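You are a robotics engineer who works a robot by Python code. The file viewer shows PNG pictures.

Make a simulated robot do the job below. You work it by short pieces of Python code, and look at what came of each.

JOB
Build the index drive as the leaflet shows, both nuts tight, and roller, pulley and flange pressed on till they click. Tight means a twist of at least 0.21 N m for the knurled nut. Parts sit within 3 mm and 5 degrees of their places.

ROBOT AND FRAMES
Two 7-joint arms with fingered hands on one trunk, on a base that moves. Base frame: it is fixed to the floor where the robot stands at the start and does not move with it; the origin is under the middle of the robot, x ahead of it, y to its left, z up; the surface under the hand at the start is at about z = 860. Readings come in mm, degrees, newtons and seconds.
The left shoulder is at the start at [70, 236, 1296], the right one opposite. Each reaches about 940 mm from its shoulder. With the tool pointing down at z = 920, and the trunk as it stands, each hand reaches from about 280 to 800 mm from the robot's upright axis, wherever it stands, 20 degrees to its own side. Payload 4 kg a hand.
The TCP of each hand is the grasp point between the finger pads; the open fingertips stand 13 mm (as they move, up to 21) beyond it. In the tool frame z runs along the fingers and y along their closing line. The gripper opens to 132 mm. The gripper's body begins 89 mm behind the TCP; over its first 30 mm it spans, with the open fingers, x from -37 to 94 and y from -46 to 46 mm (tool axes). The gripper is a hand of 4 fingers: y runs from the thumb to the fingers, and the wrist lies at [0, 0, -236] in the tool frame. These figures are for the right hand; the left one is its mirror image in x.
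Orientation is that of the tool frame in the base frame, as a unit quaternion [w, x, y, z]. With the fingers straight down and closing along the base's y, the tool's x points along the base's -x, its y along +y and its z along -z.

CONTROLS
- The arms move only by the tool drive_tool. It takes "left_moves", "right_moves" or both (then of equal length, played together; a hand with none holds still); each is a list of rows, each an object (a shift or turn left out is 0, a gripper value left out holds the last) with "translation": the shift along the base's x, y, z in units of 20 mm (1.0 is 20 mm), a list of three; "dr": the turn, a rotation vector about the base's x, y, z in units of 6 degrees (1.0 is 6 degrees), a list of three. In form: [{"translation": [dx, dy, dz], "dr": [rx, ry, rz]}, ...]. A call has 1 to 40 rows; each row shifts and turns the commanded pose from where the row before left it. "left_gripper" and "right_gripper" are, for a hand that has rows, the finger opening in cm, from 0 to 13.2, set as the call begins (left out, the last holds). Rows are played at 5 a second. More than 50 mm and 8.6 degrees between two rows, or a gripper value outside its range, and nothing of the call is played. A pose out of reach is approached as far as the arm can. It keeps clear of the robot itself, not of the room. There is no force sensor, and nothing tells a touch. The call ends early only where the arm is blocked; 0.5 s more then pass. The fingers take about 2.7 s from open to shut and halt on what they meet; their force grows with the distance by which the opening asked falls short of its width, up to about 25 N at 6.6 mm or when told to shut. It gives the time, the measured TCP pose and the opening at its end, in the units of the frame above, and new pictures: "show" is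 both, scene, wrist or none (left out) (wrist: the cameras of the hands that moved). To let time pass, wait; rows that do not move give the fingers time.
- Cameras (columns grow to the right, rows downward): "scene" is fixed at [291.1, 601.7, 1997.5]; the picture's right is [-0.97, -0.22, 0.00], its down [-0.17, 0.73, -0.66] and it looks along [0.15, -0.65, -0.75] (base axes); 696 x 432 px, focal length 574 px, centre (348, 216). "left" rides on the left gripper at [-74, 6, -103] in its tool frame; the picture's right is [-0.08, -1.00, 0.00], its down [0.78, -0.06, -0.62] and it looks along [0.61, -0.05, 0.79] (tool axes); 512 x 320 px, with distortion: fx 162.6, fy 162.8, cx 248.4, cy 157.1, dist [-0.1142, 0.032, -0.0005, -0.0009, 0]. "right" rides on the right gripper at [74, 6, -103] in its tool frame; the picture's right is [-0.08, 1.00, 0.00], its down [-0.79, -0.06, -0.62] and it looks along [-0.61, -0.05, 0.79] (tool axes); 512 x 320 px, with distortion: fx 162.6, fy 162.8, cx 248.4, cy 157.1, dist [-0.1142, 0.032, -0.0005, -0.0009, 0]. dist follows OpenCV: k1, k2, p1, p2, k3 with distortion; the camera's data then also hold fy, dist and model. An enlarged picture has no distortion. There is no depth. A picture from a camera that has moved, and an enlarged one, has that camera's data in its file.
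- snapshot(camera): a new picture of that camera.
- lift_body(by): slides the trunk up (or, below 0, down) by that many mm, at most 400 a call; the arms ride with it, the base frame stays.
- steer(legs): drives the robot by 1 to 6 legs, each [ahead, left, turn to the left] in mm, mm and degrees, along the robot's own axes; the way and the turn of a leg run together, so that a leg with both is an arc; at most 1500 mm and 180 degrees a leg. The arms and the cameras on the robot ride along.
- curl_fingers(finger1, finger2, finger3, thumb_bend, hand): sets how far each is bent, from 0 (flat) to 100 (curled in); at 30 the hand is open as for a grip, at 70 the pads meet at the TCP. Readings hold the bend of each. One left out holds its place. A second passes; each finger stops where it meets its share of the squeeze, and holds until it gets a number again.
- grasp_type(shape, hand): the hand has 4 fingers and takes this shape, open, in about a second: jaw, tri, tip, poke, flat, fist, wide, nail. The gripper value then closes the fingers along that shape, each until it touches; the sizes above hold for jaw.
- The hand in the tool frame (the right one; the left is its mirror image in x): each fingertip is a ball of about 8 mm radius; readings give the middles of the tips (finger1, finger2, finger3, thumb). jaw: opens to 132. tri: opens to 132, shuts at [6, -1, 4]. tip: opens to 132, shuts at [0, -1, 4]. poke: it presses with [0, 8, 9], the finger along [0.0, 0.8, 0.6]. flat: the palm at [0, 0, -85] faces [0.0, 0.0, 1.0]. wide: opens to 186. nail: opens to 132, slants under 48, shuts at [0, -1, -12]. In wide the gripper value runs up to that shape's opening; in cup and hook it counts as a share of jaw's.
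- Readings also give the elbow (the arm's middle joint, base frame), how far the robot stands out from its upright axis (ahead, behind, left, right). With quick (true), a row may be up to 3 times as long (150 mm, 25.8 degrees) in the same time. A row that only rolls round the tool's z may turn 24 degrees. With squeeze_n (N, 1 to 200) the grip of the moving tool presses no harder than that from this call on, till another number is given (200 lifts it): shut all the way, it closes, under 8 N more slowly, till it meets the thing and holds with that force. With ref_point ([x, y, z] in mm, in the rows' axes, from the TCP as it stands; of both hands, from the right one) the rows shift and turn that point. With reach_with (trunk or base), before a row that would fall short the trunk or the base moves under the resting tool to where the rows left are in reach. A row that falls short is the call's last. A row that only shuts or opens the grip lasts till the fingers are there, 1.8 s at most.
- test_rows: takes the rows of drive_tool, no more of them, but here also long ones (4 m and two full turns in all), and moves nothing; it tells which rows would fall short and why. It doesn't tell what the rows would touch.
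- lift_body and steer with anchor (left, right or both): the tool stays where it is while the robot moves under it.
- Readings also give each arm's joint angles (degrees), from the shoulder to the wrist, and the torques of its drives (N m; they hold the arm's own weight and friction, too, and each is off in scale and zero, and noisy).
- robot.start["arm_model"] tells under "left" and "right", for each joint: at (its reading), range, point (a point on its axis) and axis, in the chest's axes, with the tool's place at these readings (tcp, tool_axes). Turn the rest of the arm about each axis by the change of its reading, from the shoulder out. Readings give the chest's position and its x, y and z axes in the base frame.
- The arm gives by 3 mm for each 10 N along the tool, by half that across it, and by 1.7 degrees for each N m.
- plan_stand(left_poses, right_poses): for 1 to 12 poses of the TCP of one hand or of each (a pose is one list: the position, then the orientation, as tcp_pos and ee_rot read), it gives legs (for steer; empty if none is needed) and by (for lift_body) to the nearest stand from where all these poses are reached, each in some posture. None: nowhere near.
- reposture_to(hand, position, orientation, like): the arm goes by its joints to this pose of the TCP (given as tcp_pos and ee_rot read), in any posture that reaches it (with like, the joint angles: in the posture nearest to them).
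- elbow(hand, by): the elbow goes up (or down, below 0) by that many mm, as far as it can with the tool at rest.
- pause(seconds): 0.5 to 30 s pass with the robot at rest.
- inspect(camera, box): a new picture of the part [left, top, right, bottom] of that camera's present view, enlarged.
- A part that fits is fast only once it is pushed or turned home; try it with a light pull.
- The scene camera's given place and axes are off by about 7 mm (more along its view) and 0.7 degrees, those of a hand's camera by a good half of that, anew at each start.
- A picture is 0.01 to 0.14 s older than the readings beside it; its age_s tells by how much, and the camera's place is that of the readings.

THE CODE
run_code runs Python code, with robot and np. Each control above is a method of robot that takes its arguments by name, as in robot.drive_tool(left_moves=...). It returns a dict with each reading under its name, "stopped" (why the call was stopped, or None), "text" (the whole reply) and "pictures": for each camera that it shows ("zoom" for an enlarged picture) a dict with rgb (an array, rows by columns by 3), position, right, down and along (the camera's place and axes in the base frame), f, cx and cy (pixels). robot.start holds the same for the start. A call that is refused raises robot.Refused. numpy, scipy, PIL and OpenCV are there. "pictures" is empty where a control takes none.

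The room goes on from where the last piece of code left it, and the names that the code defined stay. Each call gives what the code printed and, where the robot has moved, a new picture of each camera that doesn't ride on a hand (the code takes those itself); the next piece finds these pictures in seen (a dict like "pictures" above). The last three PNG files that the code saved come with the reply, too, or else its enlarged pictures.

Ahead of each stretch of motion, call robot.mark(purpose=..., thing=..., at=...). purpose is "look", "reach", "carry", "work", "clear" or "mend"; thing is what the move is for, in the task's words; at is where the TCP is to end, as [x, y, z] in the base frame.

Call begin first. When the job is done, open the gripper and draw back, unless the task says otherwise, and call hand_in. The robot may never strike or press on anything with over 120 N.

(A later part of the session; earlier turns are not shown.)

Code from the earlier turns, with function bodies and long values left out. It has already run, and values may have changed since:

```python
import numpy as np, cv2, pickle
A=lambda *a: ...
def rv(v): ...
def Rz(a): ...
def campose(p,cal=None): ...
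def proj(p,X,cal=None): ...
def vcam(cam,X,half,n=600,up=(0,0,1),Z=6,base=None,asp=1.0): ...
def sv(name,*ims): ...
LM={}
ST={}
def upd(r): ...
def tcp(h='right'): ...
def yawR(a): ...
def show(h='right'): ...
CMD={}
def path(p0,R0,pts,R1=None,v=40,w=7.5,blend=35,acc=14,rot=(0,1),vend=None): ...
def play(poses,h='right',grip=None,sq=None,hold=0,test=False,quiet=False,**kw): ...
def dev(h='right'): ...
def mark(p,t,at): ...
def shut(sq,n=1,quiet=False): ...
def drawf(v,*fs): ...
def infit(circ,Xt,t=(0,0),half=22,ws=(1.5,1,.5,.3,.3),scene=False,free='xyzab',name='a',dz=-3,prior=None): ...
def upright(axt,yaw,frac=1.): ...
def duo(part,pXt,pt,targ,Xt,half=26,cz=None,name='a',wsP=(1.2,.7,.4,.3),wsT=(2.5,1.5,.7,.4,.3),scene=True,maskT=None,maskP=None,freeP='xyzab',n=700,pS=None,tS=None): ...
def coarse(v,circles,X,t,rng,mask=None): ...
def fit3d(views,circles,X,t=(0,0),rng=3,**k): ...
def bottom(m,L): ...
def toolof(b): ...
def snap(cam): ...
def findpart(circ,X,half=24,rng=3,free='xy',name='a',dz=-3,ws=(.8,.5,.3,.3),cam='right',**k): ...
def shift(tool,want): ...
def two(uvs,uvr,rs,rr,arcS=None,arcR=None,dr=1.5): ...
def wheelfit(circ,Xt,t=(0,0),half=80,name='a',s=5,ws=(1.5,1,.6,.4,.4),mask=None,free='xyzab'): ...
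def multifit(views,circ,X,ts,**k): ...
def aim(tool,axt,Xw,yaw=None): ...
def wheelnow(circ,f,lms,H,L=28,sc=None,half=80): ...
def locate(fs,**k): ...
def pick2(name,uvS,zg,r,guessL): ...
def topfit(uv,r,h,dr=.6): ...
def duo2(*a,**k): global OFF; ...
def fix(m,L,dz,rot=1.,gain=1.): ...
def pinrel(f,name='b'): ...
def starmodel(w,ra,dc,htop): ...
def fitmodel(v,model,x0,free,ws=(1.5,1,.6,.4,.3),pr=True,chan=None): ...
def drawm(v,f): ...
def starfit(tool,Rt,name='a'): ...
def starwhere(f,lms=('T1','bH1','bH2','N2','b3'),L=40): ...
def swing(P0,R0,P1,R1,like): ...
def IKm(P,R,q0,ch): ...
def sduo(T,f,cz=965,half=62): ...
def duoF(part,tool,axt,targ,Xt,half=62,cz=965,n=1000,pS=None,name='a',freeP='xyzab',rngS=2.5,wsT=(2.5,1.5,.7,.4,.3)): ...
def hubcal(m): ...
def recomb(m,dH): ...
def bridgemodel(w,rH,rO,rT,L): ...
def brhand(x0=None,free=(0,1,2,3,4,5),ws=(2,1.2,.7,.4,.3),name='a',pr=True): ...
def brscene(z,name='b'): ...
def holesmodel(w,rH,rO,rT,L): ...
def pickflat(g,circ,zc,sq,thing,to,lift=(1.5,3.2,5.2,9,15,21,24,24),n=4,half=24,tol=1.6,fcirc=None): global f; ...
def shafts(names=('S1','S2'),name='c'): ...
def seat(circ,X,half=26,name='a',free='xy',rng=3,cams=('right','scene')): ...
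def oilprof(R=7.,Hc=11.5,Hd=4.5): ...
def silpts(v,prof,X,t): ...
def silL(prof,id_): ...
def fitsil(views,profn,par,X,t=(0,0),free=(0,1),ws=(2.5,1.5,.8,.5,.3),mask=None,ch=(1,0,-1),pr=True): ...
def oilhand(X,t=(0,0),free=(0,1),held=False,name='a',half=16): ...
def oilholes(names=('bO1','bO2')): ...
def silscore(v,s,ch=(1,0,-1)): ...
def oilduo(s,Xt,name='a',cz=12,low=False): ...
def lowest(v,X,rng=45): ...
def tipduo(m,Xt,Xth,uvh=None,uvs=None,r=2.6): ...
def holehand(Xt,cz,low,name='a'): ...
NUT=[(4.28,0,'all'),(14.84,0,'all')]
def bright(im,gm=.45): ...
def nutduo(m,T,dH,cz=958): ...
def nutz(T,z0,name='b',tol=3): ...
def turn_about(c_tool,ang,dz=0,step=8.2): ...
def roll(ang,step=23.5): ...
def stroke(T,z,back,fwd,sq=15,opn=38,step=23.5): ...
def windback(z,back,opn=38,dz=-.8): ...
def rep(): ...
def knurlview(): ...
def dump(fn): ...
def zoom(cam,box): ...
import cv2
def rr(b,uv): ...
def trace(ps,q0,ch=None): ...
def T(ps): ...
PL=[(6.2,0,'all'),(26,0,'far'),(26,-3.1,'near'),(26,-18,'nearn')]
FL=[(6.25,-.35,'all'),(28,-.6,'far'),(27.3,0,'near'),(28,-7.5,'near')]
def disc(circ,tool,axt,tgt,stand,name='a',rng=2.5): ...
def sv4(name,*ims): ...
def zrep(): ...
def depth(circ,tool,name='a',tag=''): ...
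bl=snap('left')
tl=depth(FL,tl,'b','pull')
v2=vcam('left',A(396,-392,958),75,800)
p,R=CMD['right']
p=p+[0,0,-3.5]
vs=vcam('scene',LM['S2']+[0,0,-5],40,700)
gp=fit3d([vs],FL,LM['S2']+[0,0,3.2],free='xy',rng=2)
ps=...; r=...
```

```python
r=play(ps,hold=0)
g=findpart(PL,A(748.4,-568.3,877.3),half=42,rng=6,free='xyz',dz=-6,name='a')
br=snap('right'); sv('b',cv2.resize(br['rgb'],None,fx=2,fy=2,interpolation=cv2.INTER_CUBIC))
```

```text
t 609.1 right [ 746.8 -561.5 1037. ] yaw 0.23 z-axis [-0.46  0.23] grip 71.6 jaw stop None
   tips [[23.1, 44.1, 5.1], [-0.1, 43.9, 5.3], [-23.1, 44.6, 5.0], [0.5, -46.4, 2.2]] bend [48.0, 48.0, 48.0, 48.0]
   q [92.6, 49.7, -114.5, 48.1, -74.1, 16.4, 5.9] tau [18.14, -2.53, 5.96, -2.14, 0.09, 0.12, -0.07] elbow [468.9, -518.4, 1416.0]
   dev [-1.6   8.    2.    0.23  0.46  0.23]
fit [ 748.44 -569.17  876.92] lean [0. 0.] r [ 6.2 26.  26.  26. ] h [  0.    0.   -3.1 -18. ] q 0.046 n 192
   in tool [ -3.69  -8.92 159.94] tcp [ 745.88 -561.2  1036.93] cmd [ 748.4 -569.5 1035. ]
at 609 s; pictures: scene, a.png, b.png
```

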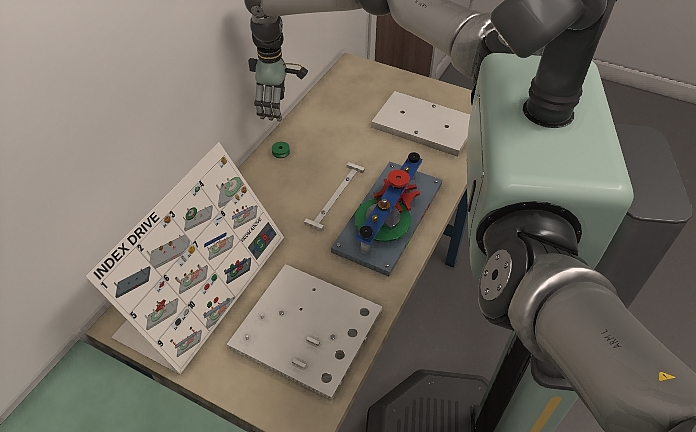

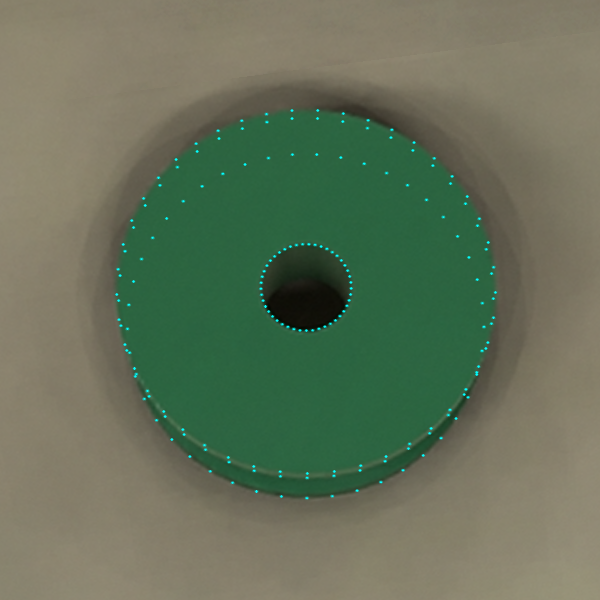

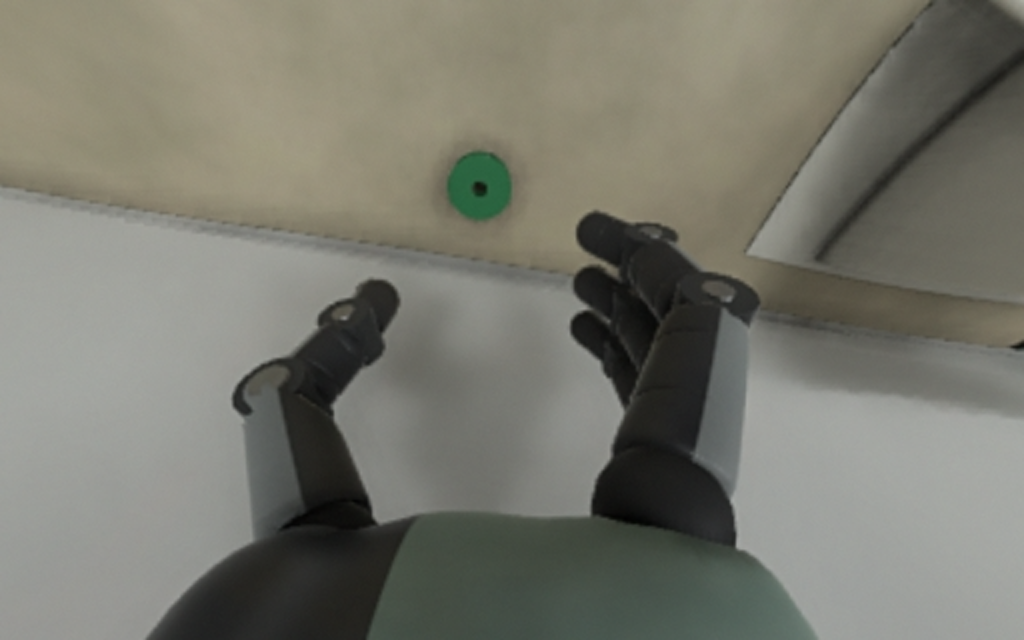

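```python
CMD['right']=(CMD['right'][0]+[-.5,5.5,1.5],CMD['right'][1])
r=robot.lift_body(by=-125); upd(r)
for h in CMD: CMD[h]=(CMD[h][0]+[0,0,-125],CMD[h][1])
show(); print(dev())
g=findpart(PL,g['X'],half=42,rng=4,free='xyz',dz=-6,name='a')
d=shift(g['tool'],(0,-1.0)); p=CMD['right'][0]+d; dz=g['tool'][2]; print(d,dz)
R=rv(-A(*dev()[3:])*[1,1,0]*.7)@CMD['right'][1]
ps=path(*CMD['right'],[p+[0,0,-14],p+[0,0,-(dz-4)]],CMD['right'][1],v=12,acc=6,blend=8)
t=T(ps+[(p+[0,0,-dz-4],CMD['right'][1])]); print(t)
if 'every row' in t and np.linalg.norm(d)<14 and 28<dz<42:
    r=play(ps,hold=1)
    g=findpart(PL,g['X'],half=42,rng=3,free='xyz',dz=-6,name='b')
```

```text
t 611.1 right [ 747.8 -561.1  912.5] yaw 0.34 z-axis [-0.23  0.23] grip 71.6 jaw stop None
   tips [[23.1, 44.1, 5.1], [-0.1, 43.9, 5.3], [-23.1, 44.6, 5.0], [0.5, -46.4, 2.2]] bend [48.0, 48.0, 48.0, 48.0]
   q [92.7, 49.8, -114.4, 48.2, -74.1, 16.3, 5.9] tau [18.19, -2.59, 5.53, -2.16, 0.01, 0.09, -0.02] elbow [469.4, -522.3, 1289.7]
[-0.1   2.9   1.    0.23  0.23  0.34]
fit [ 749.39 -568.35  877.57] lean [0. 0.] r [ 6.2 26.  26.  26. ] h [  0.    0.   -3.1 -18. ] q 0.034 n 191
   in tool [-2.37 -7.48 35.46] tcp [ 747.12 -561.06  913.08] cmd [ 747.9 -564.   911.5]
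[ 2.41 -6.47  0.  ] 35.45843260986467
every row is in reach
t 613.3 right [ 748.5 -568.4  878.9] yaw 0.34 z-axis [-0.34  0.23] grip 71.6 jaw stop None
   tips [[23.1, 44.1, 5.1], [-0.1, 43.9, 5.3], [-23.1, 44.6, 5.0], [0.5, -46.4, 2.2]] bend [48.0, 48.0, 48.0, 48.0]
   q [88.2, 47.2, -115.0, 42.4, -70.7, 18.5, 4.1] tau [19.29, -0.14, 5.05, -1.55, -0.06, -0.05, -0.01] elbow [477.0, -510.5, 1273.8]
   dev [-1.81  2.07 -1.14  0.23  0.34  0.34]
fit [ 747.81 -568.08  877.47] lean [0. 0.] r [ 6.2 26.  26.  26. ] h [  0.    0.   -3.1 -18. ] q 0.046 n 190
   in tool [-0.09 -0.38  2.21] tcp [ 747.73 -567.71  879.68] cmd [ 750.31 -570.47  880.04]
at 613 s; pictures: scene, a.png, b.png
```

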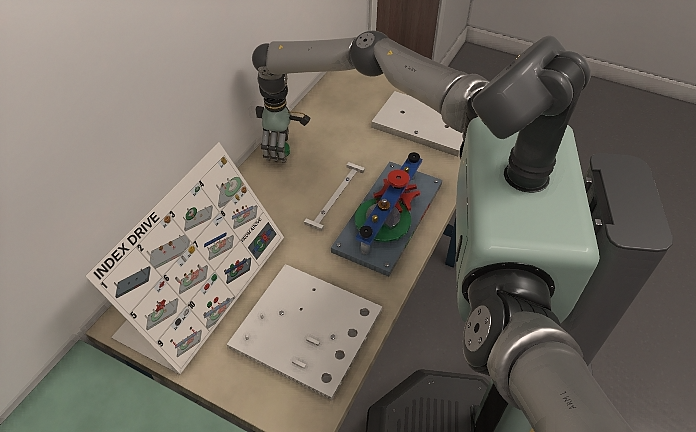

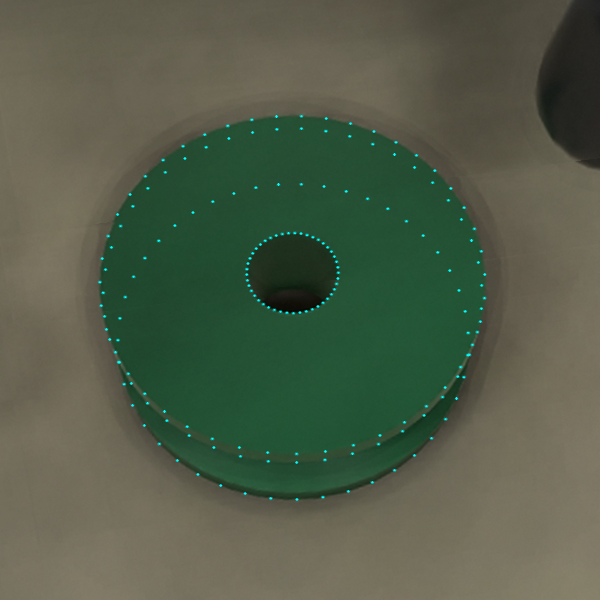

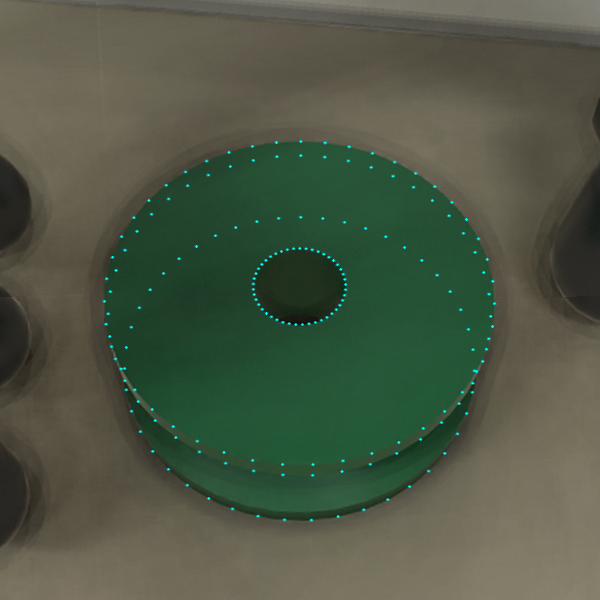

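```python
p,R=CMD['right']; p=p+[0,0,-5.8]
r=play([(p+[0,0,2.5],R),(p,R)],grip=64,hold=1,quiet=True); print(dev())
g=findpart(PL,g['X'],half=42,rng=3,free='xyz',dz=-6,name='a')
if abs(g['tool'][0])<2 and abs(g['tool'][1]+1)<2.4 and -4.8<g['tool'][2]<-2.2:
    shut(12,7)
    f0=infit(PL,g['tool'],(0,0),half=42,dz=-6,name='a')
    mark('carry','pulley',[407,-350.5,1000])
    r=play([(p+[0,0,z],R) for z in (2,6,13,22,30,34)])
    f=infit(PL,f0['tool'],(0,0),half=42,dz=-6,name='b')
```

```text
[-1.91  2.97 -0.74  0.34  0.34  0.34]
fit [ 748.61 -567.74  877.93] lean [0. 0.] r [ 6.2 26.  26.  26. ] h [  0.    0.   -3.1 -18. ] q 0.044 n 188
   in tool [-0.59 -0.19 -2.92] tcp [ 748.   -567.54  875.02] cmd [ 750.31 -570.47  874.24]
t 616.7 right [ 748.5 -567.4  873.6] yaw 0.34 z-axis [-0.34  0.34] grip 41.3 jaw stop None
   tips [[22.9, 21.3, 4.7], [0.1, 31.9, 5.7], [-23.5, 20.9, 4.8], [-0.6, -33.3, 2.9]] bend [62.0, 55.0, 62.0, 56.0]
   q [87.5, 47.0, -114.9, 42.0, -70.2, 18.7, 4.1] tau [17.89, -0.74, 4.61, -2.91, -0.12, -0.13, -0.04] elbow [477.9, -506.7, 1266.0]
   dev [-1.81  3.07 -0.64  0.34  0.34  0.34]
fit [ 748.48 -567.32  878.2 ] lean [0.19 0.29] r [ 6.2 26.  26.  26. ] h [  0.    0.   -3.1 -18. ] q 0.047 n 187
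   in tool [-0.3   0.18 -3.15] lean in tool [0.13 0.64]
t 618.2 right [ 747.9 -567.5  907.9] yaw 0.34 z-axis [-0.34  0.23] grip 41.1 jaw stop None
   tips [[22.7, 21.2, 5.7], [0.1, 31.9, 5.7], [-23.5, 20.9, 4.8], [-0.6, -33.3, 2.9]] bend [62.0, 56.0, 62.0, 56.0]
   q [91.5, 48.7, -114.4, 44.8, -74.0, 17.3, 3.9] tau [18.69, -1.83, 5.27, -1.82, -0.15, 0.12, -0.11] elbow [473.4, -514.9, 1284.3]
   dev [-2.41  2.97 -0.34  0.23  0.34  0.34]
fit [ 748.1  -568.1   909.73] lean [0.03 0.43] r [ 6.2 26.  26.  26. ] h [  0.    0.   -3.1 -18. ] q 0.037 n 178
   in tool [-0.35 -0.04 -3.01] lean in tool [0.25 0.65]
at 618 s; pictures: scene, a.png, b.png
```

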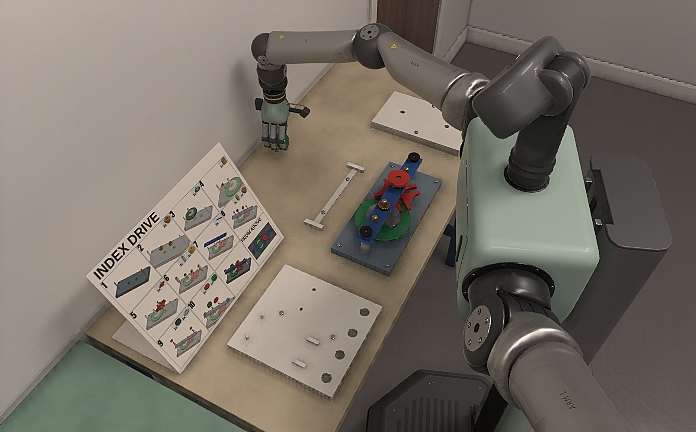

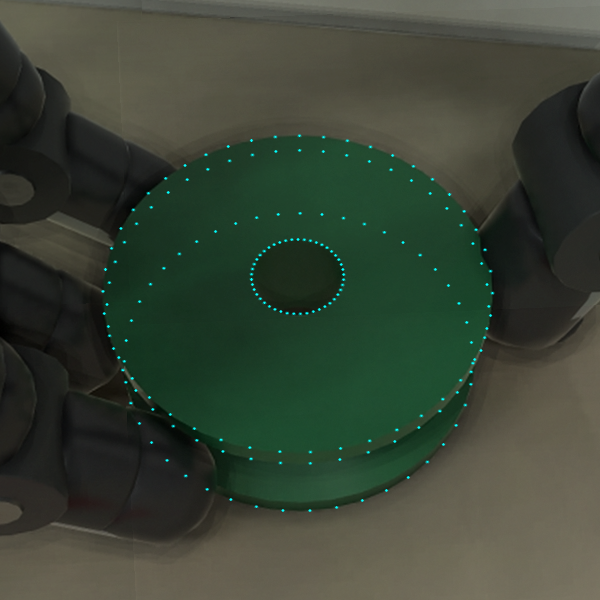

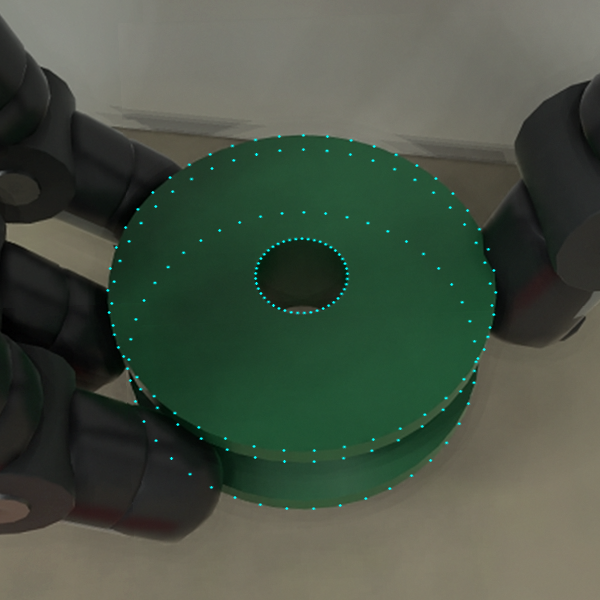

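```python
print(ST['trunk travel left (down, up)']); by=min(155,ST['trunk travel left (down, up)'][1]-10)
r=robot.lift_body(by=by); upd(r)
for h in CMD: CMD[h]=(CMD[h][0]+[0,0,by],CMD[h][1])
show(); print(dev(),ST['trunk travel left (down, up)'])
f=infit(PL,f['tool'],(0,0),half=42,dz=-6,name='b')
shafts(('S1',))
R=upright(f['axt'],75.4); ptop=LM['S1']+[0,0,18+14]; pt=ptop-R@f['tool']-[-1.5,3,1.]; print(pt)
ps=path(*CMD['right'],[A(455,-380,1012),pt],R,v=40,acc=10)
t=T(ps); print(t); q=trace(ps[::3]+[ps[-1]],A(*ST['right_joint angles']))
held_ok=abs(ST['right_grip_width']-41.1)<2 and f['q']<.08 if 'q' in f else abs(ST['right_grip_width']-41.1)<2
if 'every row' in t and held_ok and abs(f['tool'][0])<1.5:
    r=play(ps,hold=1)
    b=snap('right'); vh=vcam('right',LM['S1']+[0,0,10],110,1000,base=b); vs=vcam('scene',LM['S1']+[0,0,14],55,1000); sv('a',drawf(vh),drawf(vs))
```

```text
[-771.0, 169.0]
t 620.7 right [ 749.1 -567.9 1062.6] yaw 0.34 z-axis [-0.34  0.23] grip 41.0 jaw stop None
   tips [[22.7, 21.2, 5.7], [0.1, 31.9, 5.7], [-23.5, 20.9, 4.8], [-0.6, -33.3, 2.9]] bend [62.0, 56.0, 62.0, 56.0]
   q [92.5, 48.6, -116.4, 45.5, -73.4, 18.4, 4.7] tau [20.01, -0.57, 5.67, -2.43, -0.17, -0.16, 0.04] elbow [476.1, -514.8, 1442.0]
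[-1.21  2.57 -0.64  0.23  0.34  0.34] [-926.0, 14.0]
fit [ 748.45 -567.72 1065.83] lean [-0.08  0.39] r [ 6.2 26.  26.  26. ] h [  0.    0.   -3.1 -18. ] q 0.042 n 185
   in tool [-0.3  -0.03 -3.07] lean in tool [0.47 0.74]
fit [ 407.19 -350.16  968.  ] lean [0. 0.] r [4.25] h [0.] q 0.037 n 71
[ 408.54 -353.46  995.94]
every row is in reach
[ 746. -568. 1063.] 1 [  92.   49. -116.   46.  -73.   18.    5.] [np.float64(0.0)]
[ 688. -530. 1052.] 14 [  95.   61. -115.   74.  -71.    8.    6.] [np.float64(0.0)]
[ 595. -470. 1036.] 34 [  96.   72. -116.  102.  -70.   -2.    1.] [np.float64(0.0)]
[ 502. -410. 1020.] 55 [  94.   76. -118.  123.  -69.  -12.   -4.] [np.float64(0.0)]
[ 424. -362. 1001.] 72 [  89.   74. -122.  136.  -66.  -23.   -9.] [np.float64(0.0)]
[ 409. -353.  996.] 75 [  87.   73. -123.  138.  -65.  -25.  -10.] [np.float64(0.0)]
t 624.6 right [ 406.8 -351.3  995.3] yaw 75.61 z-axis [-1.1  -0.27] grip 40.9 jaw stop None
   tips [[22.7, 21.2, 5.7], [0.1, 31.9, 5.7], [-23.5, 20.9, 4.8], [-0.6, -33.3, 2.9]] bend [62.0, 56.0, 62.0, 56.0]
   q [85.1, 72.3, -121.0, 137.8, -66.0, -26.0, -9.4] tau [7.16, -0.58, 5.54, 3.78, -0.03, 0.08, -0.08] elbow [360.5, -607.3, 1416.1]
   dev [-1.74  2.16 -0.64  0.    0.26  0.22]
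at 625 s; pictures: scene, b.png, c.png, a.png
```

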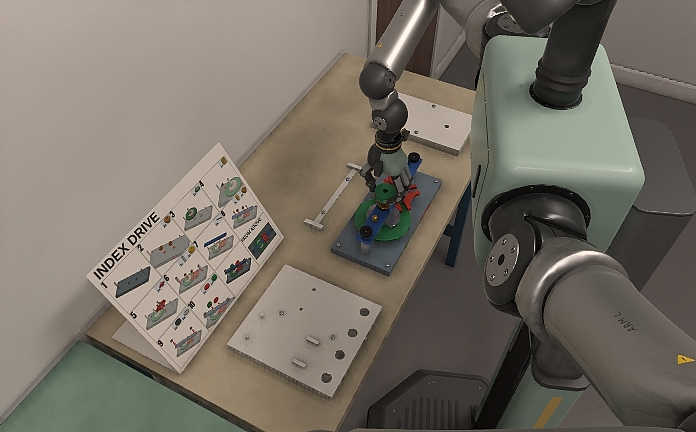

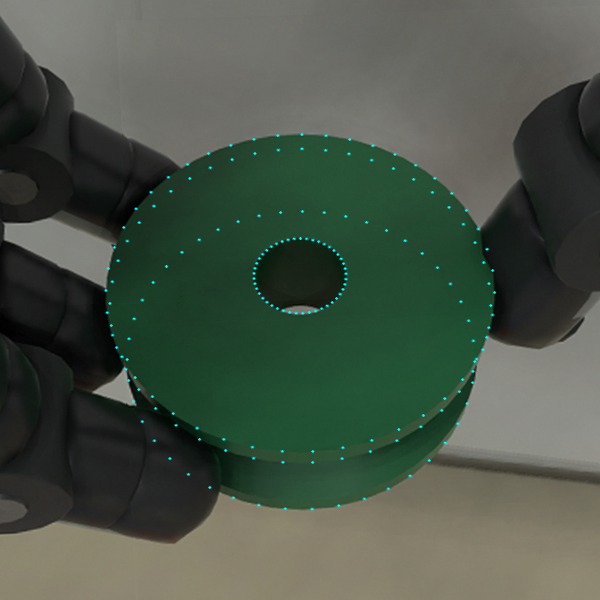

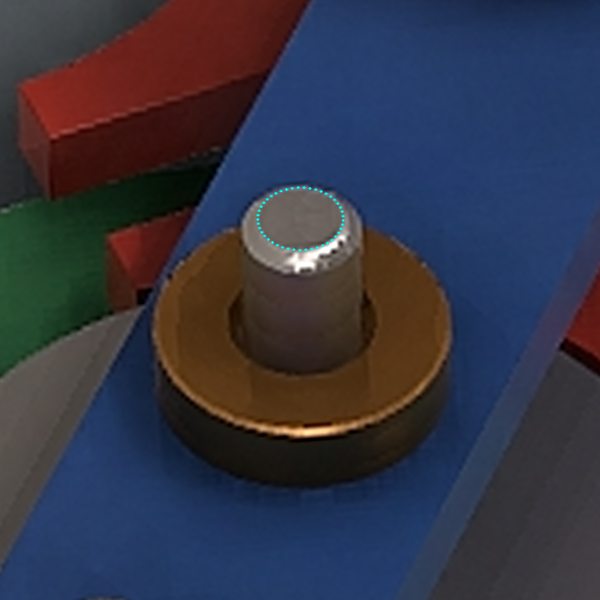

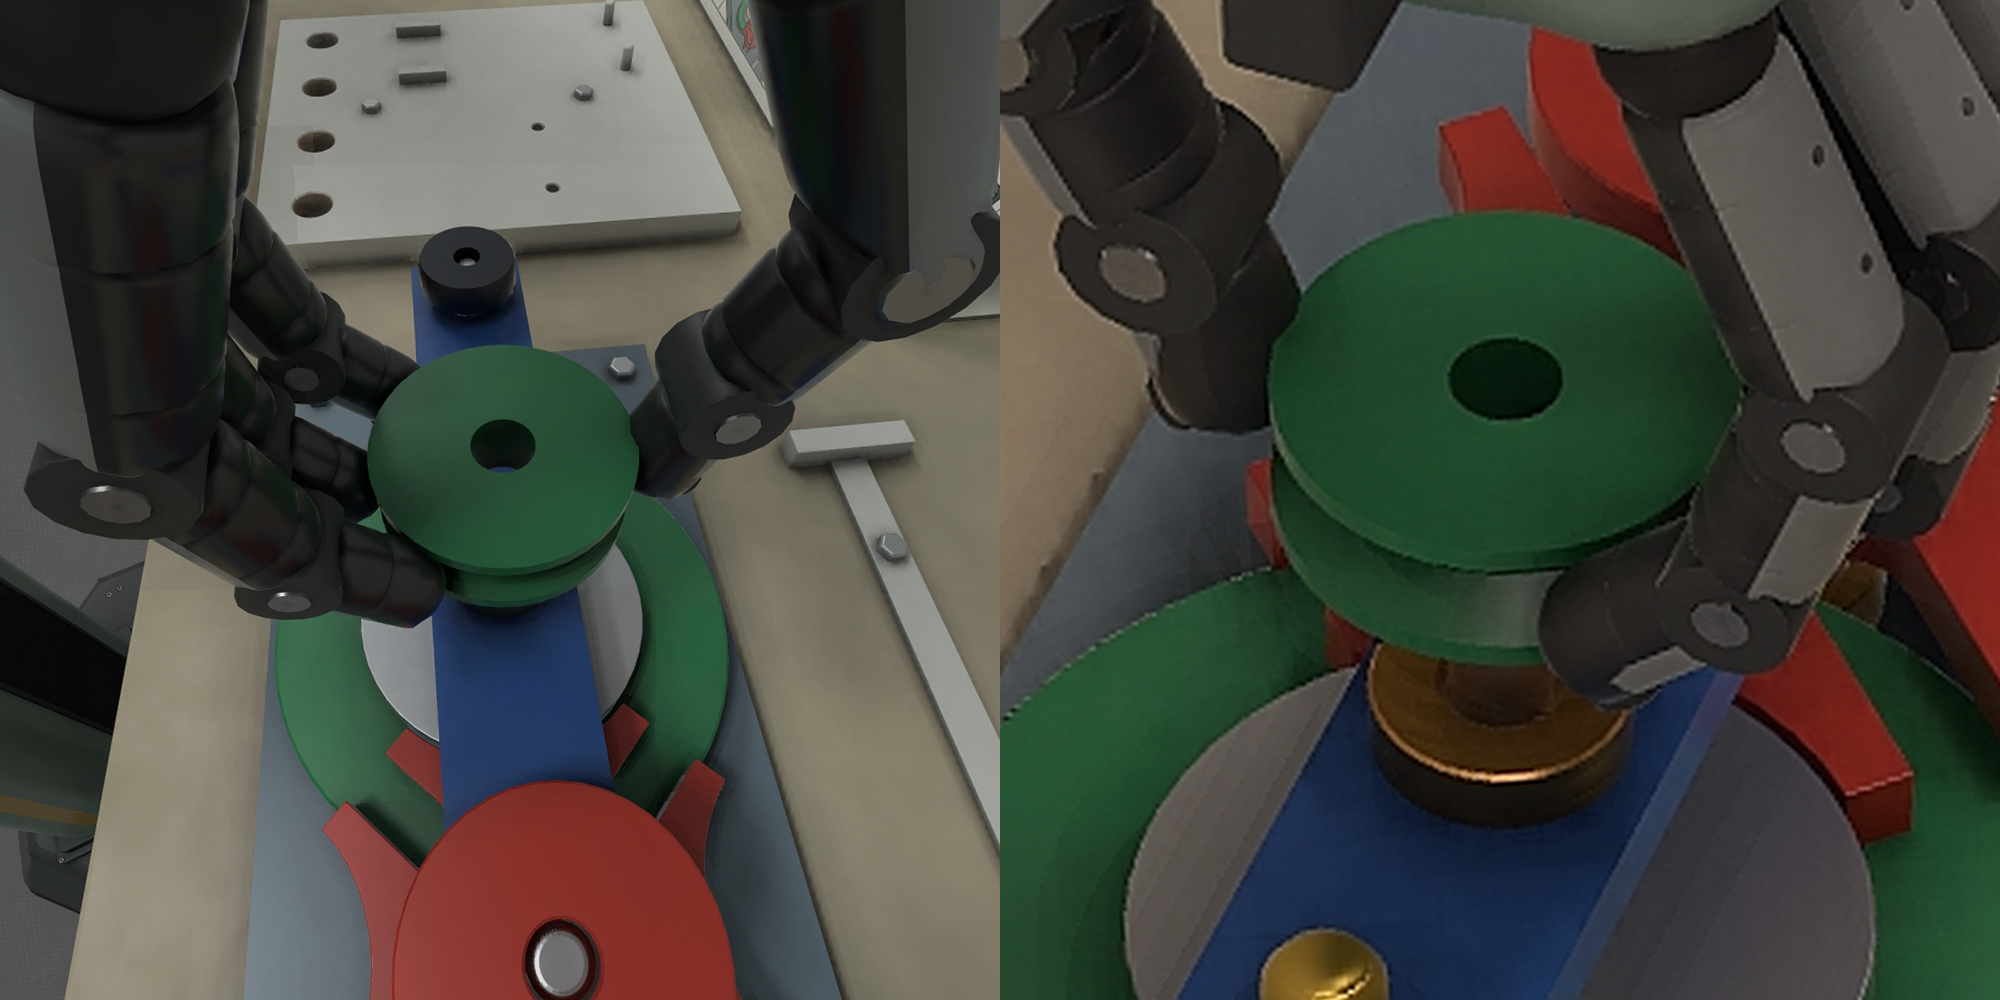

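```python
stand1=[(NUT,A(433.1,-252.35,959.56),24),([(4.25,0,'all')],A(385.75,-433.3,968),12)]
m=disc(PL,f['tool'],f['axt'],LM['S1'],stand1,name='a')
if np.linalg.norm(m['D'][:2])<5 and 28<m['D'][2]<36:
    mark('carry','pulley',[407,-350.5,970])
    p,R=fix(m,18,-(m['D'][2]-21),rot=1. if np.degrees(np.linalg.norm(m['ax'][:2]))>.7 else 0.)
    p0=CMD['right'][0]
    r=play([(p0+(p-p0)*[.7,.7,.35],R),(p0+(p-p0)*[1,1,.75],R),(p,R)],hold=1,quiet=True)
    m=disc(PL,m['tool'],m['axt'],LM['S1'],stand1,name='b')
```

```text
hand part fit [ 407.49 -350.92  999.54] lean [ 0.05 -0.09] r [ 6.2 26.  26.  26. ] h [  0.    0.   -3.1 -18. ] q 0.038 n 179
 stand-in fit [ 434.23 -250.11  959.56] lean [0. 0.] r [ 4.28 14.84] h [0. 0.] q 0.099 n 176
 stand-in fit [ 386.19 -432.1   968.  ] lean [0. 0.] r [4.25] h [0.] q 0.060 n 76
 scene part fit [ 406.69 -351.71  999.62] lean [ 0.05 -0.09] r [ 6.2 26.  26.  26. ] h [  0.    0.   -3.1 -18. ] q 0.047 n 169
 hand alone: offset [0.59 1.23 0.88] D [-0.3  -1.98 30.66]
 residuals [array([0.18, 0.01, 0.08]), array([-0.27, -0.11, -0.  ]), array([ 0.08,  0.09, -0.08])]
 D [-0.37 -2.12 30.9 ] lean [ 0.05 -0.09] tool [-0.2  -0.11 -2.99] dev [-1.26  2.36  0.62  0.05  0.07  0.27]
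 hand part fit [ 406.87 -350.19  989.1 ] lean [0.02 0.09] r [ 6.2 26.  26.  26. ] h [  0.    0.   -3.1 -18. ] q 0.038 n 179
 stand-in fit [ 433.3  -252.04  959.56] lean [0. 0.] r [ 4.28 14.84] h [0. 0.] q 0.061 n 174
 stand-in fit [ 386.25 -433.61  968.  ] lean [0. 0.] r [4.25] h [0.] q 0.142 n 73
 scene part fit [ 406.78 -350.94  989.09] lean [0.02 0.09] r [ 6.2 26.  26.  26. ] h [  0.    0.   -3.1 -18. ] q 0.051 n 169
 hand alone: offset [ 0.26 -0.21  0.39] D [-0.59  0.18 20.71]
 residuals [array([-0.06,  0.19,  0.22]), array([ 0.25, -0.47,  0.07]), array([-0.19,  0.28, -0.29])]
 D [-0.59 -0.17 21.34] lean [0.02 0.09] tool [-0.2 -0.1 -3. ] dev [-2.27  0.98  0.06 -0.07  0.1   0.33]
at 626 s; pictures: scene, a.png, b.png
```

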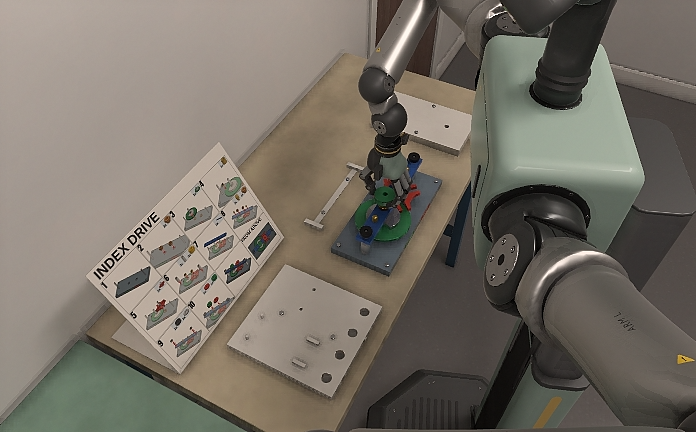

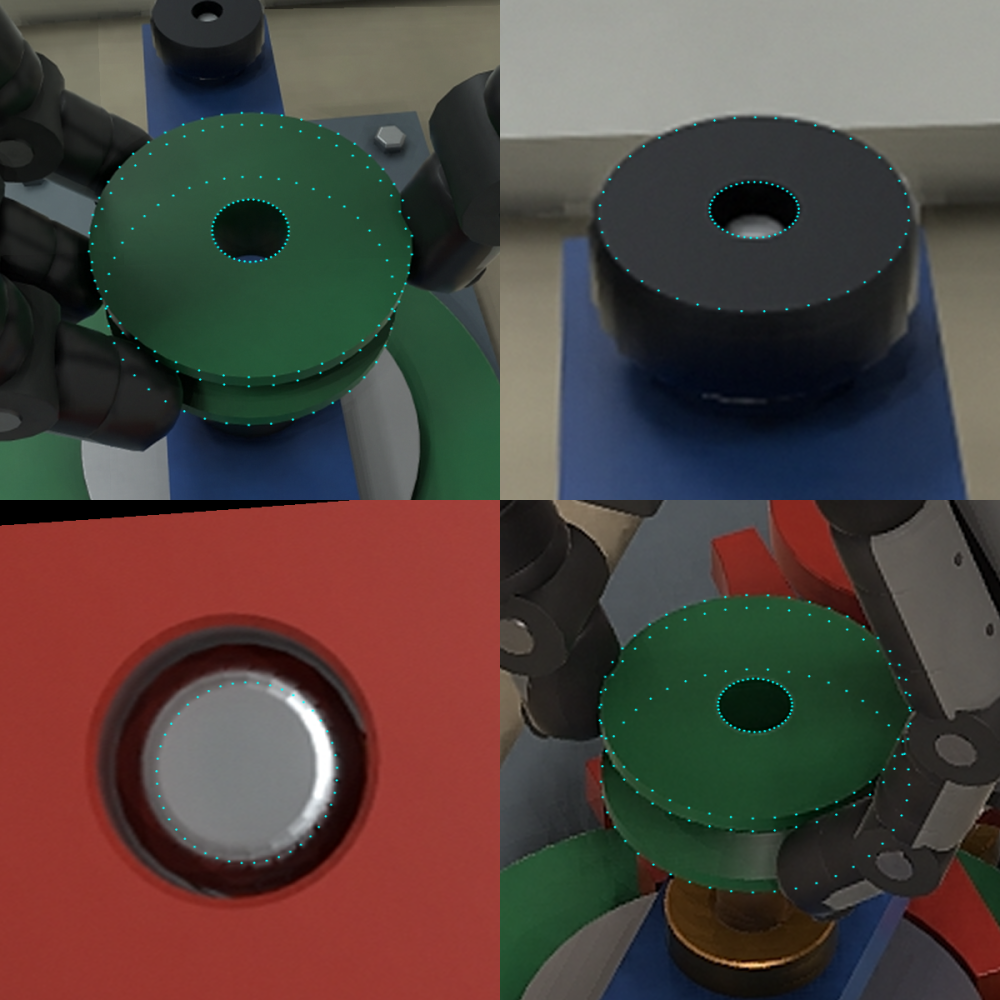

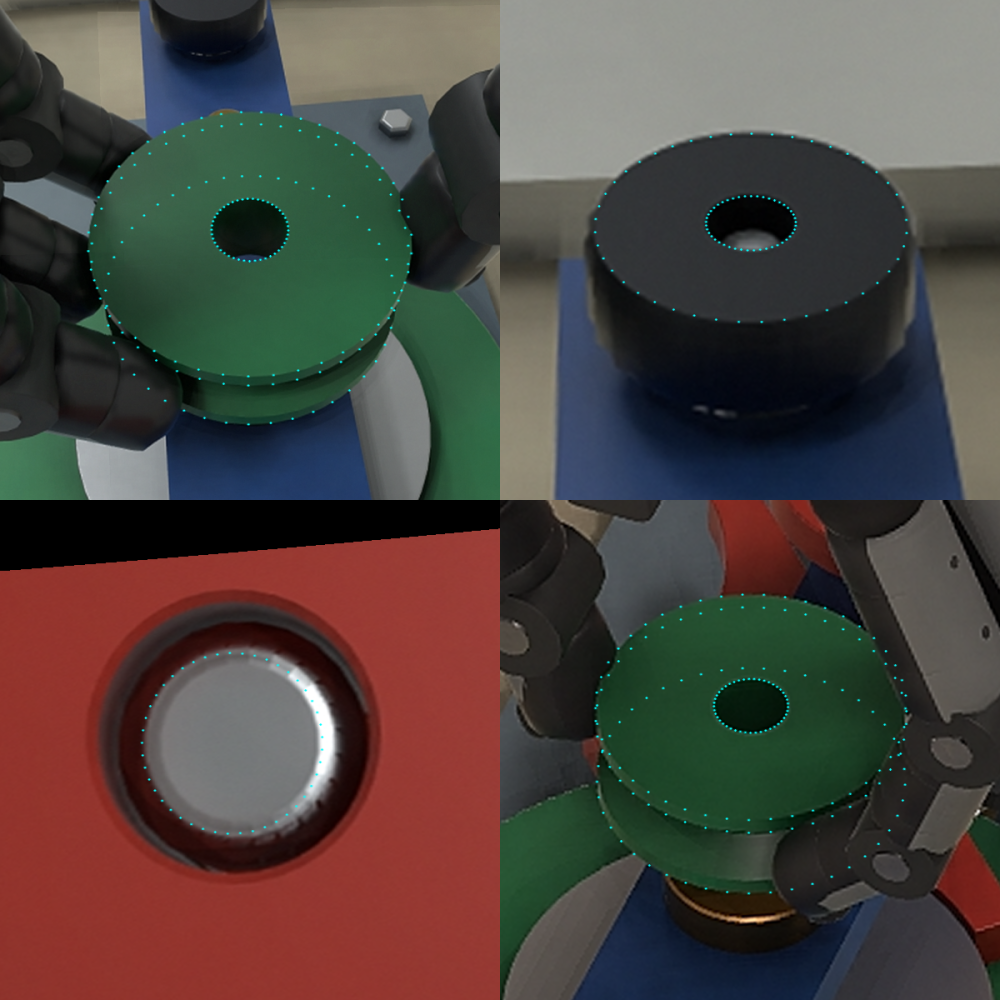

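```python
p0,R=CMD['right']; p=p0+[.6,.1,0]
r=play([(p+[0,0,-z],R) for z in (1.5,4,7,10,12)],hold=1,quiet=True); zrep()
m=disc(PL,m['tool'],m['axt'],LM['S1'],stand1,name='a')
```

```text
t 626.8 cmd z 974.04 dev [-2.23  2.16  0.26] tau [7.67, 0.03, 5.71, 3.73, 0.21, -0.09, 0.01] tips z [5.7, 4.8, 4.8, 2.9] grip 40.9 None
 hand part fit [ 406.74 -348.87  976.91] lean [0.16 0.1 ] r [ 6.2 26.  26.  26. ] h [  0.    0.   -3.1 -18. ] q 0.040 n 182
 stand-in fit [ 432.5  -251.84  959.56] lean [0. 0.] r [ 4.28 14.84] h [0. 0.] q 0.034 n 171
 stand-in fit [ 385.53 -432.5   968.  ] lean [0. 0.] r [4.25] h [0.] q 0.096 n 65
 scene part fit [ 407.27 -351.    976.98] lean [0.16 0.1 ] r [ 6.2 26.  26.  26. ] h [  0.    0.   -3.1 -18. ] q 0.053 n 169
 hand alone: offset [-0.35  0.8  -0.23] D [-0.1   0.49  9.14]
 residuals [array([-0.02,  0.15,  0.2 ]), array([ 0.15, -0.42,  0.06]), array([-0.14,  0.27, -0.27])]
 D [-0.11  0.16  9.67] lean [0.16 0.1 ] tool [-0.22 -0.11 -2.94] dev [-3.01  2.19 -0.06 -0.05  0.21  0.28]
at 627 s; pictures: scene, a.png
```

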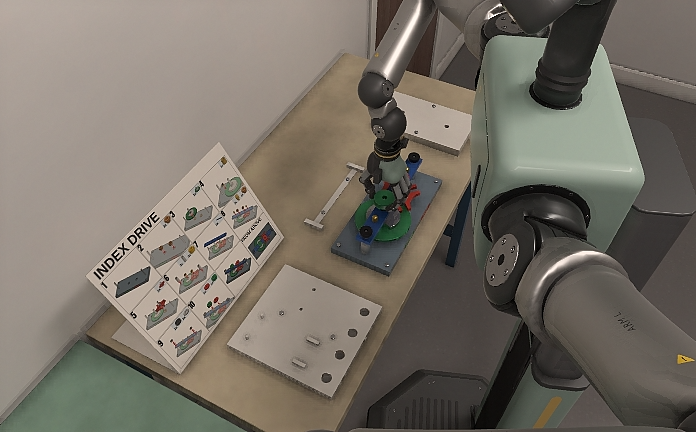

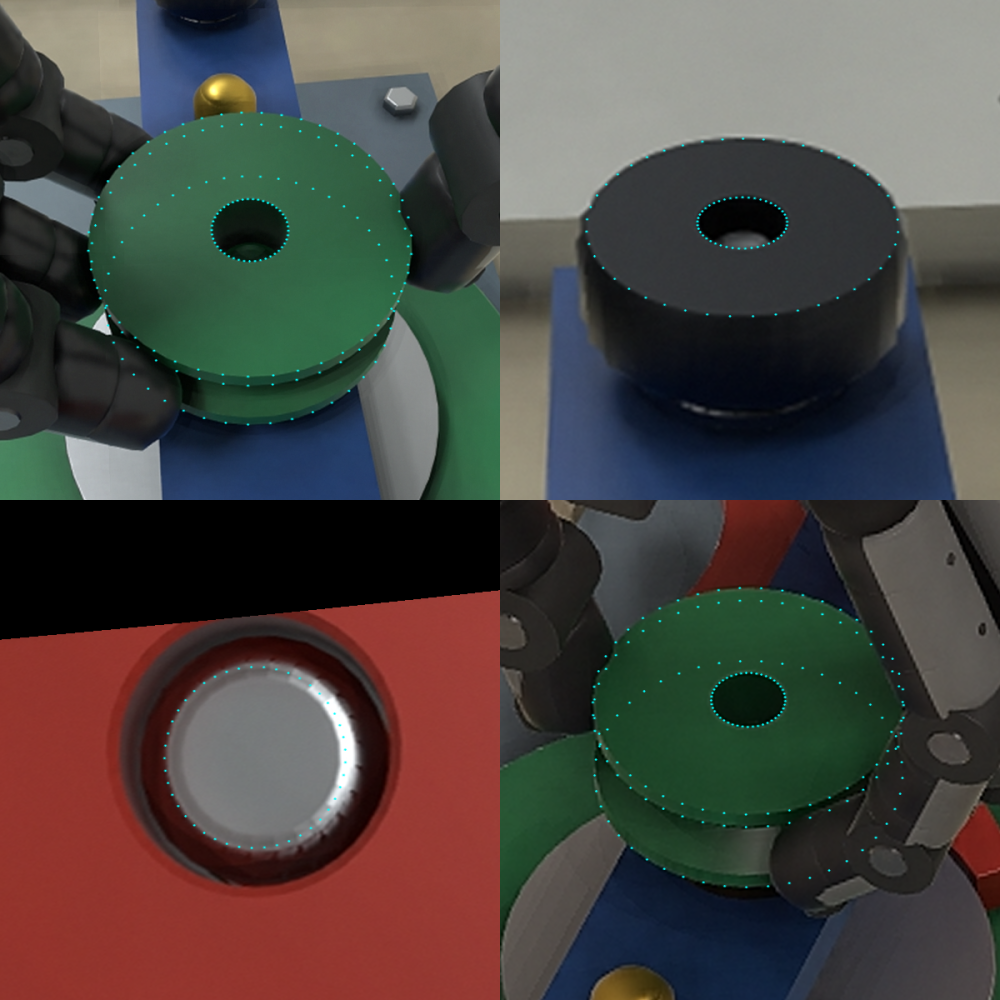

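```python
mark('work','pulley',[407,-350.5,964])
p,R=CMD['right']; p=p.copy()
r=play([(p,R)]*3+[(p+[0,0,-z],R) for z in (2,4,6,8,9.7,11)],grip=0,sq=20,hold=1,quiet=True); zrep()
tl=depth(PL,m['tool'],'b','pressed')
try:
    v2=vcam('left',A(396,-392,958),75,800); sv('a',bright(drawf(v2),.7))
except Exception as ex: print(ex)
```

```text
t 628.9 cmd z 963.04 dev [-2.33  1.26  3.26] tau [6.65, 0.64, 3.98, 2.1, 0.2, 0.01, -0.09] tips z [5.7, 4.8, 5.4, 2.9] grip 39.4 None
pressed depth 3.31 part z 970.25 tool [-0.08 -0.04 -3.71] lean [0.21 0.22]
at 629 s; pictures: scene, b.png, a.png
```

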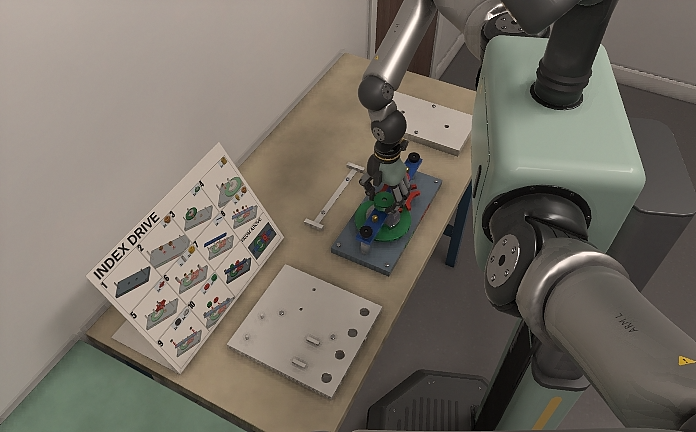

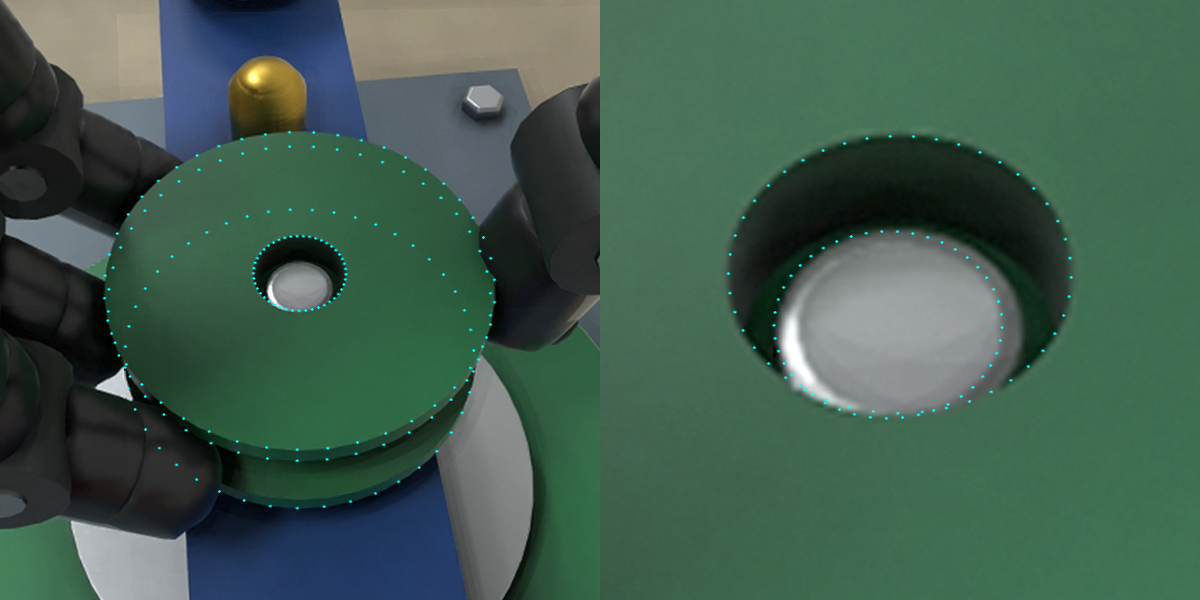

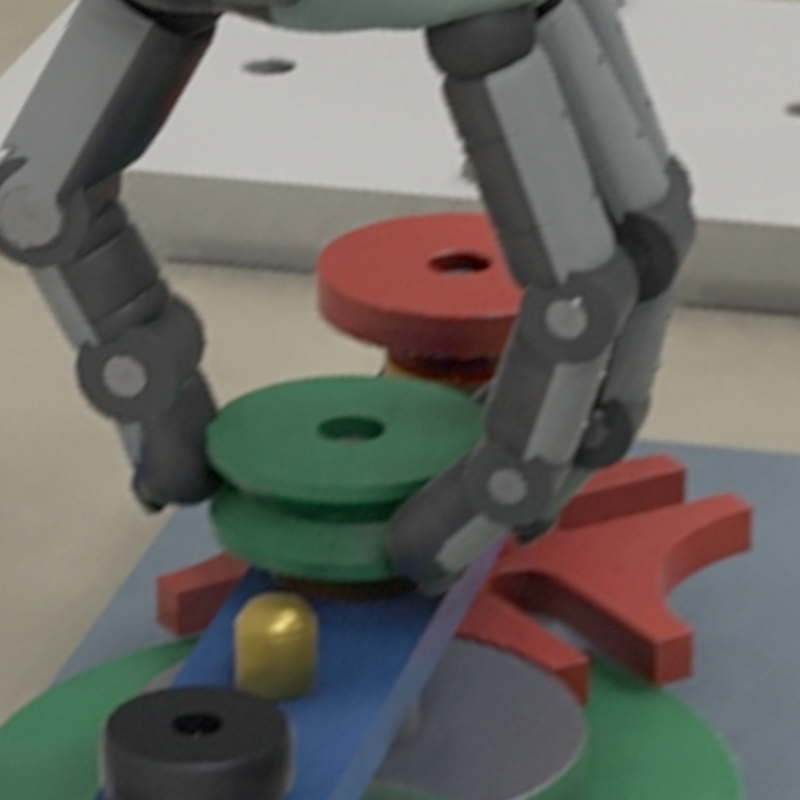

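```python
p,R=CMD['right']; p=p.copy()
r=play([(p+[0,0,z],R) for z in (3,6,8,9)],hold=1,quiet=True); zrep()
tl=depth(PL,tl,'b','pull')
```

```text
t 630.3 cmd z 972.04 dev [-1.43  2.26 -0.44] tau [8.79, 0.0, 5.43, 3.19, 0.01, 0.11, 0.03] tips z [5.7, 4.8, 5.4, 2.9] grip 39.7 None
pull depth 3.30 part z 974.97 tool [-0.07 -0.05 -3.09] lean [ 0.34 -0.  ]
at 630 s; pictures: scene, b.png
```

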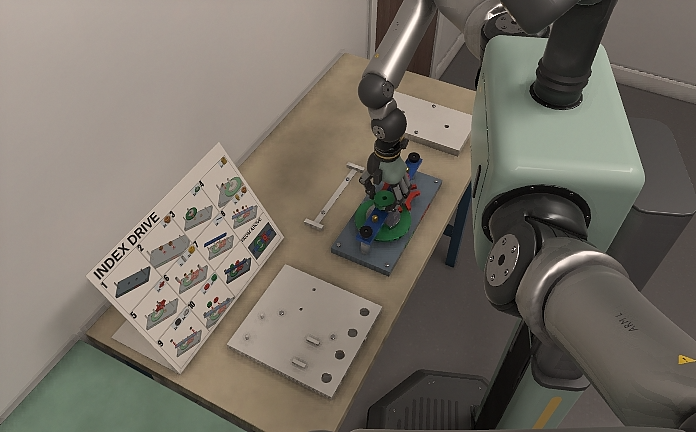

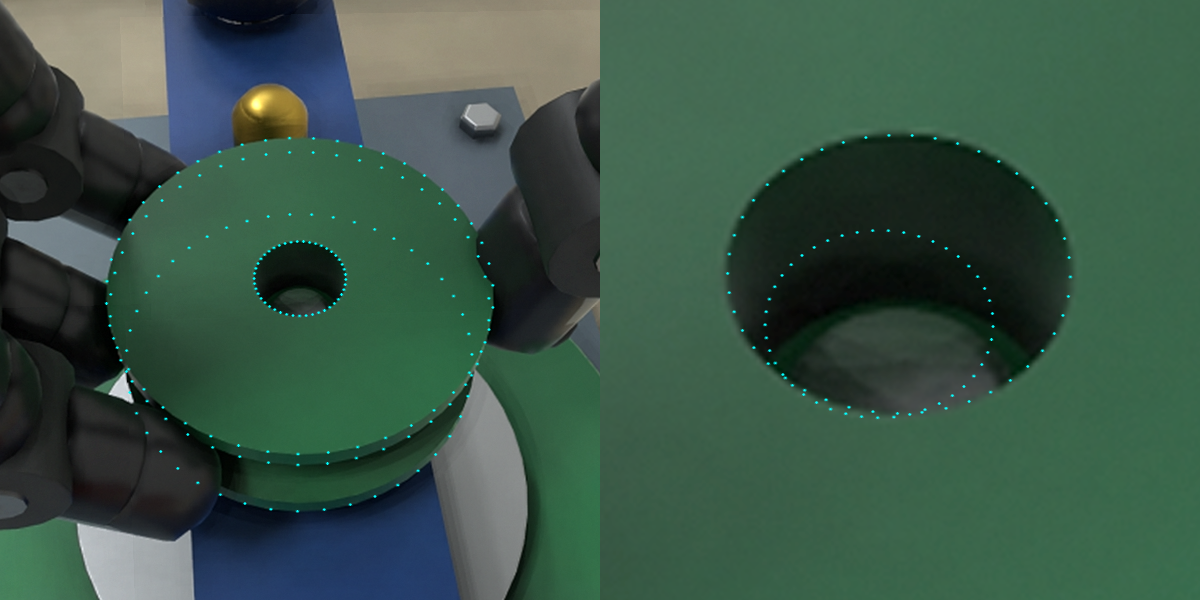

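```python
p,R=CMD['right']; p=p.copy()
r=play([(p+[0,0,-z],R) for z in (2,4.5,7,9,11,12.7)],grip=0,sq=25,hold=2,quiet=True); zrep()
tl=depth(PL,tl,'b','pressed')
```

```text
t 632.1 cmd z 959.34 dev [-0.83  1.66  4.16] tau [5.31, -0.97, 3.45, 1.94, 1.03, 0.22, -0.12] tips z [4.3, 4.8, 3.5, 2.6] grip 40.1 None
pressed depth 3.30 part z 970.69 tool [ 0.26  0.25 -4.81] lean [0.23 0.15]
at 632 s; pictures: scene, b.png
```

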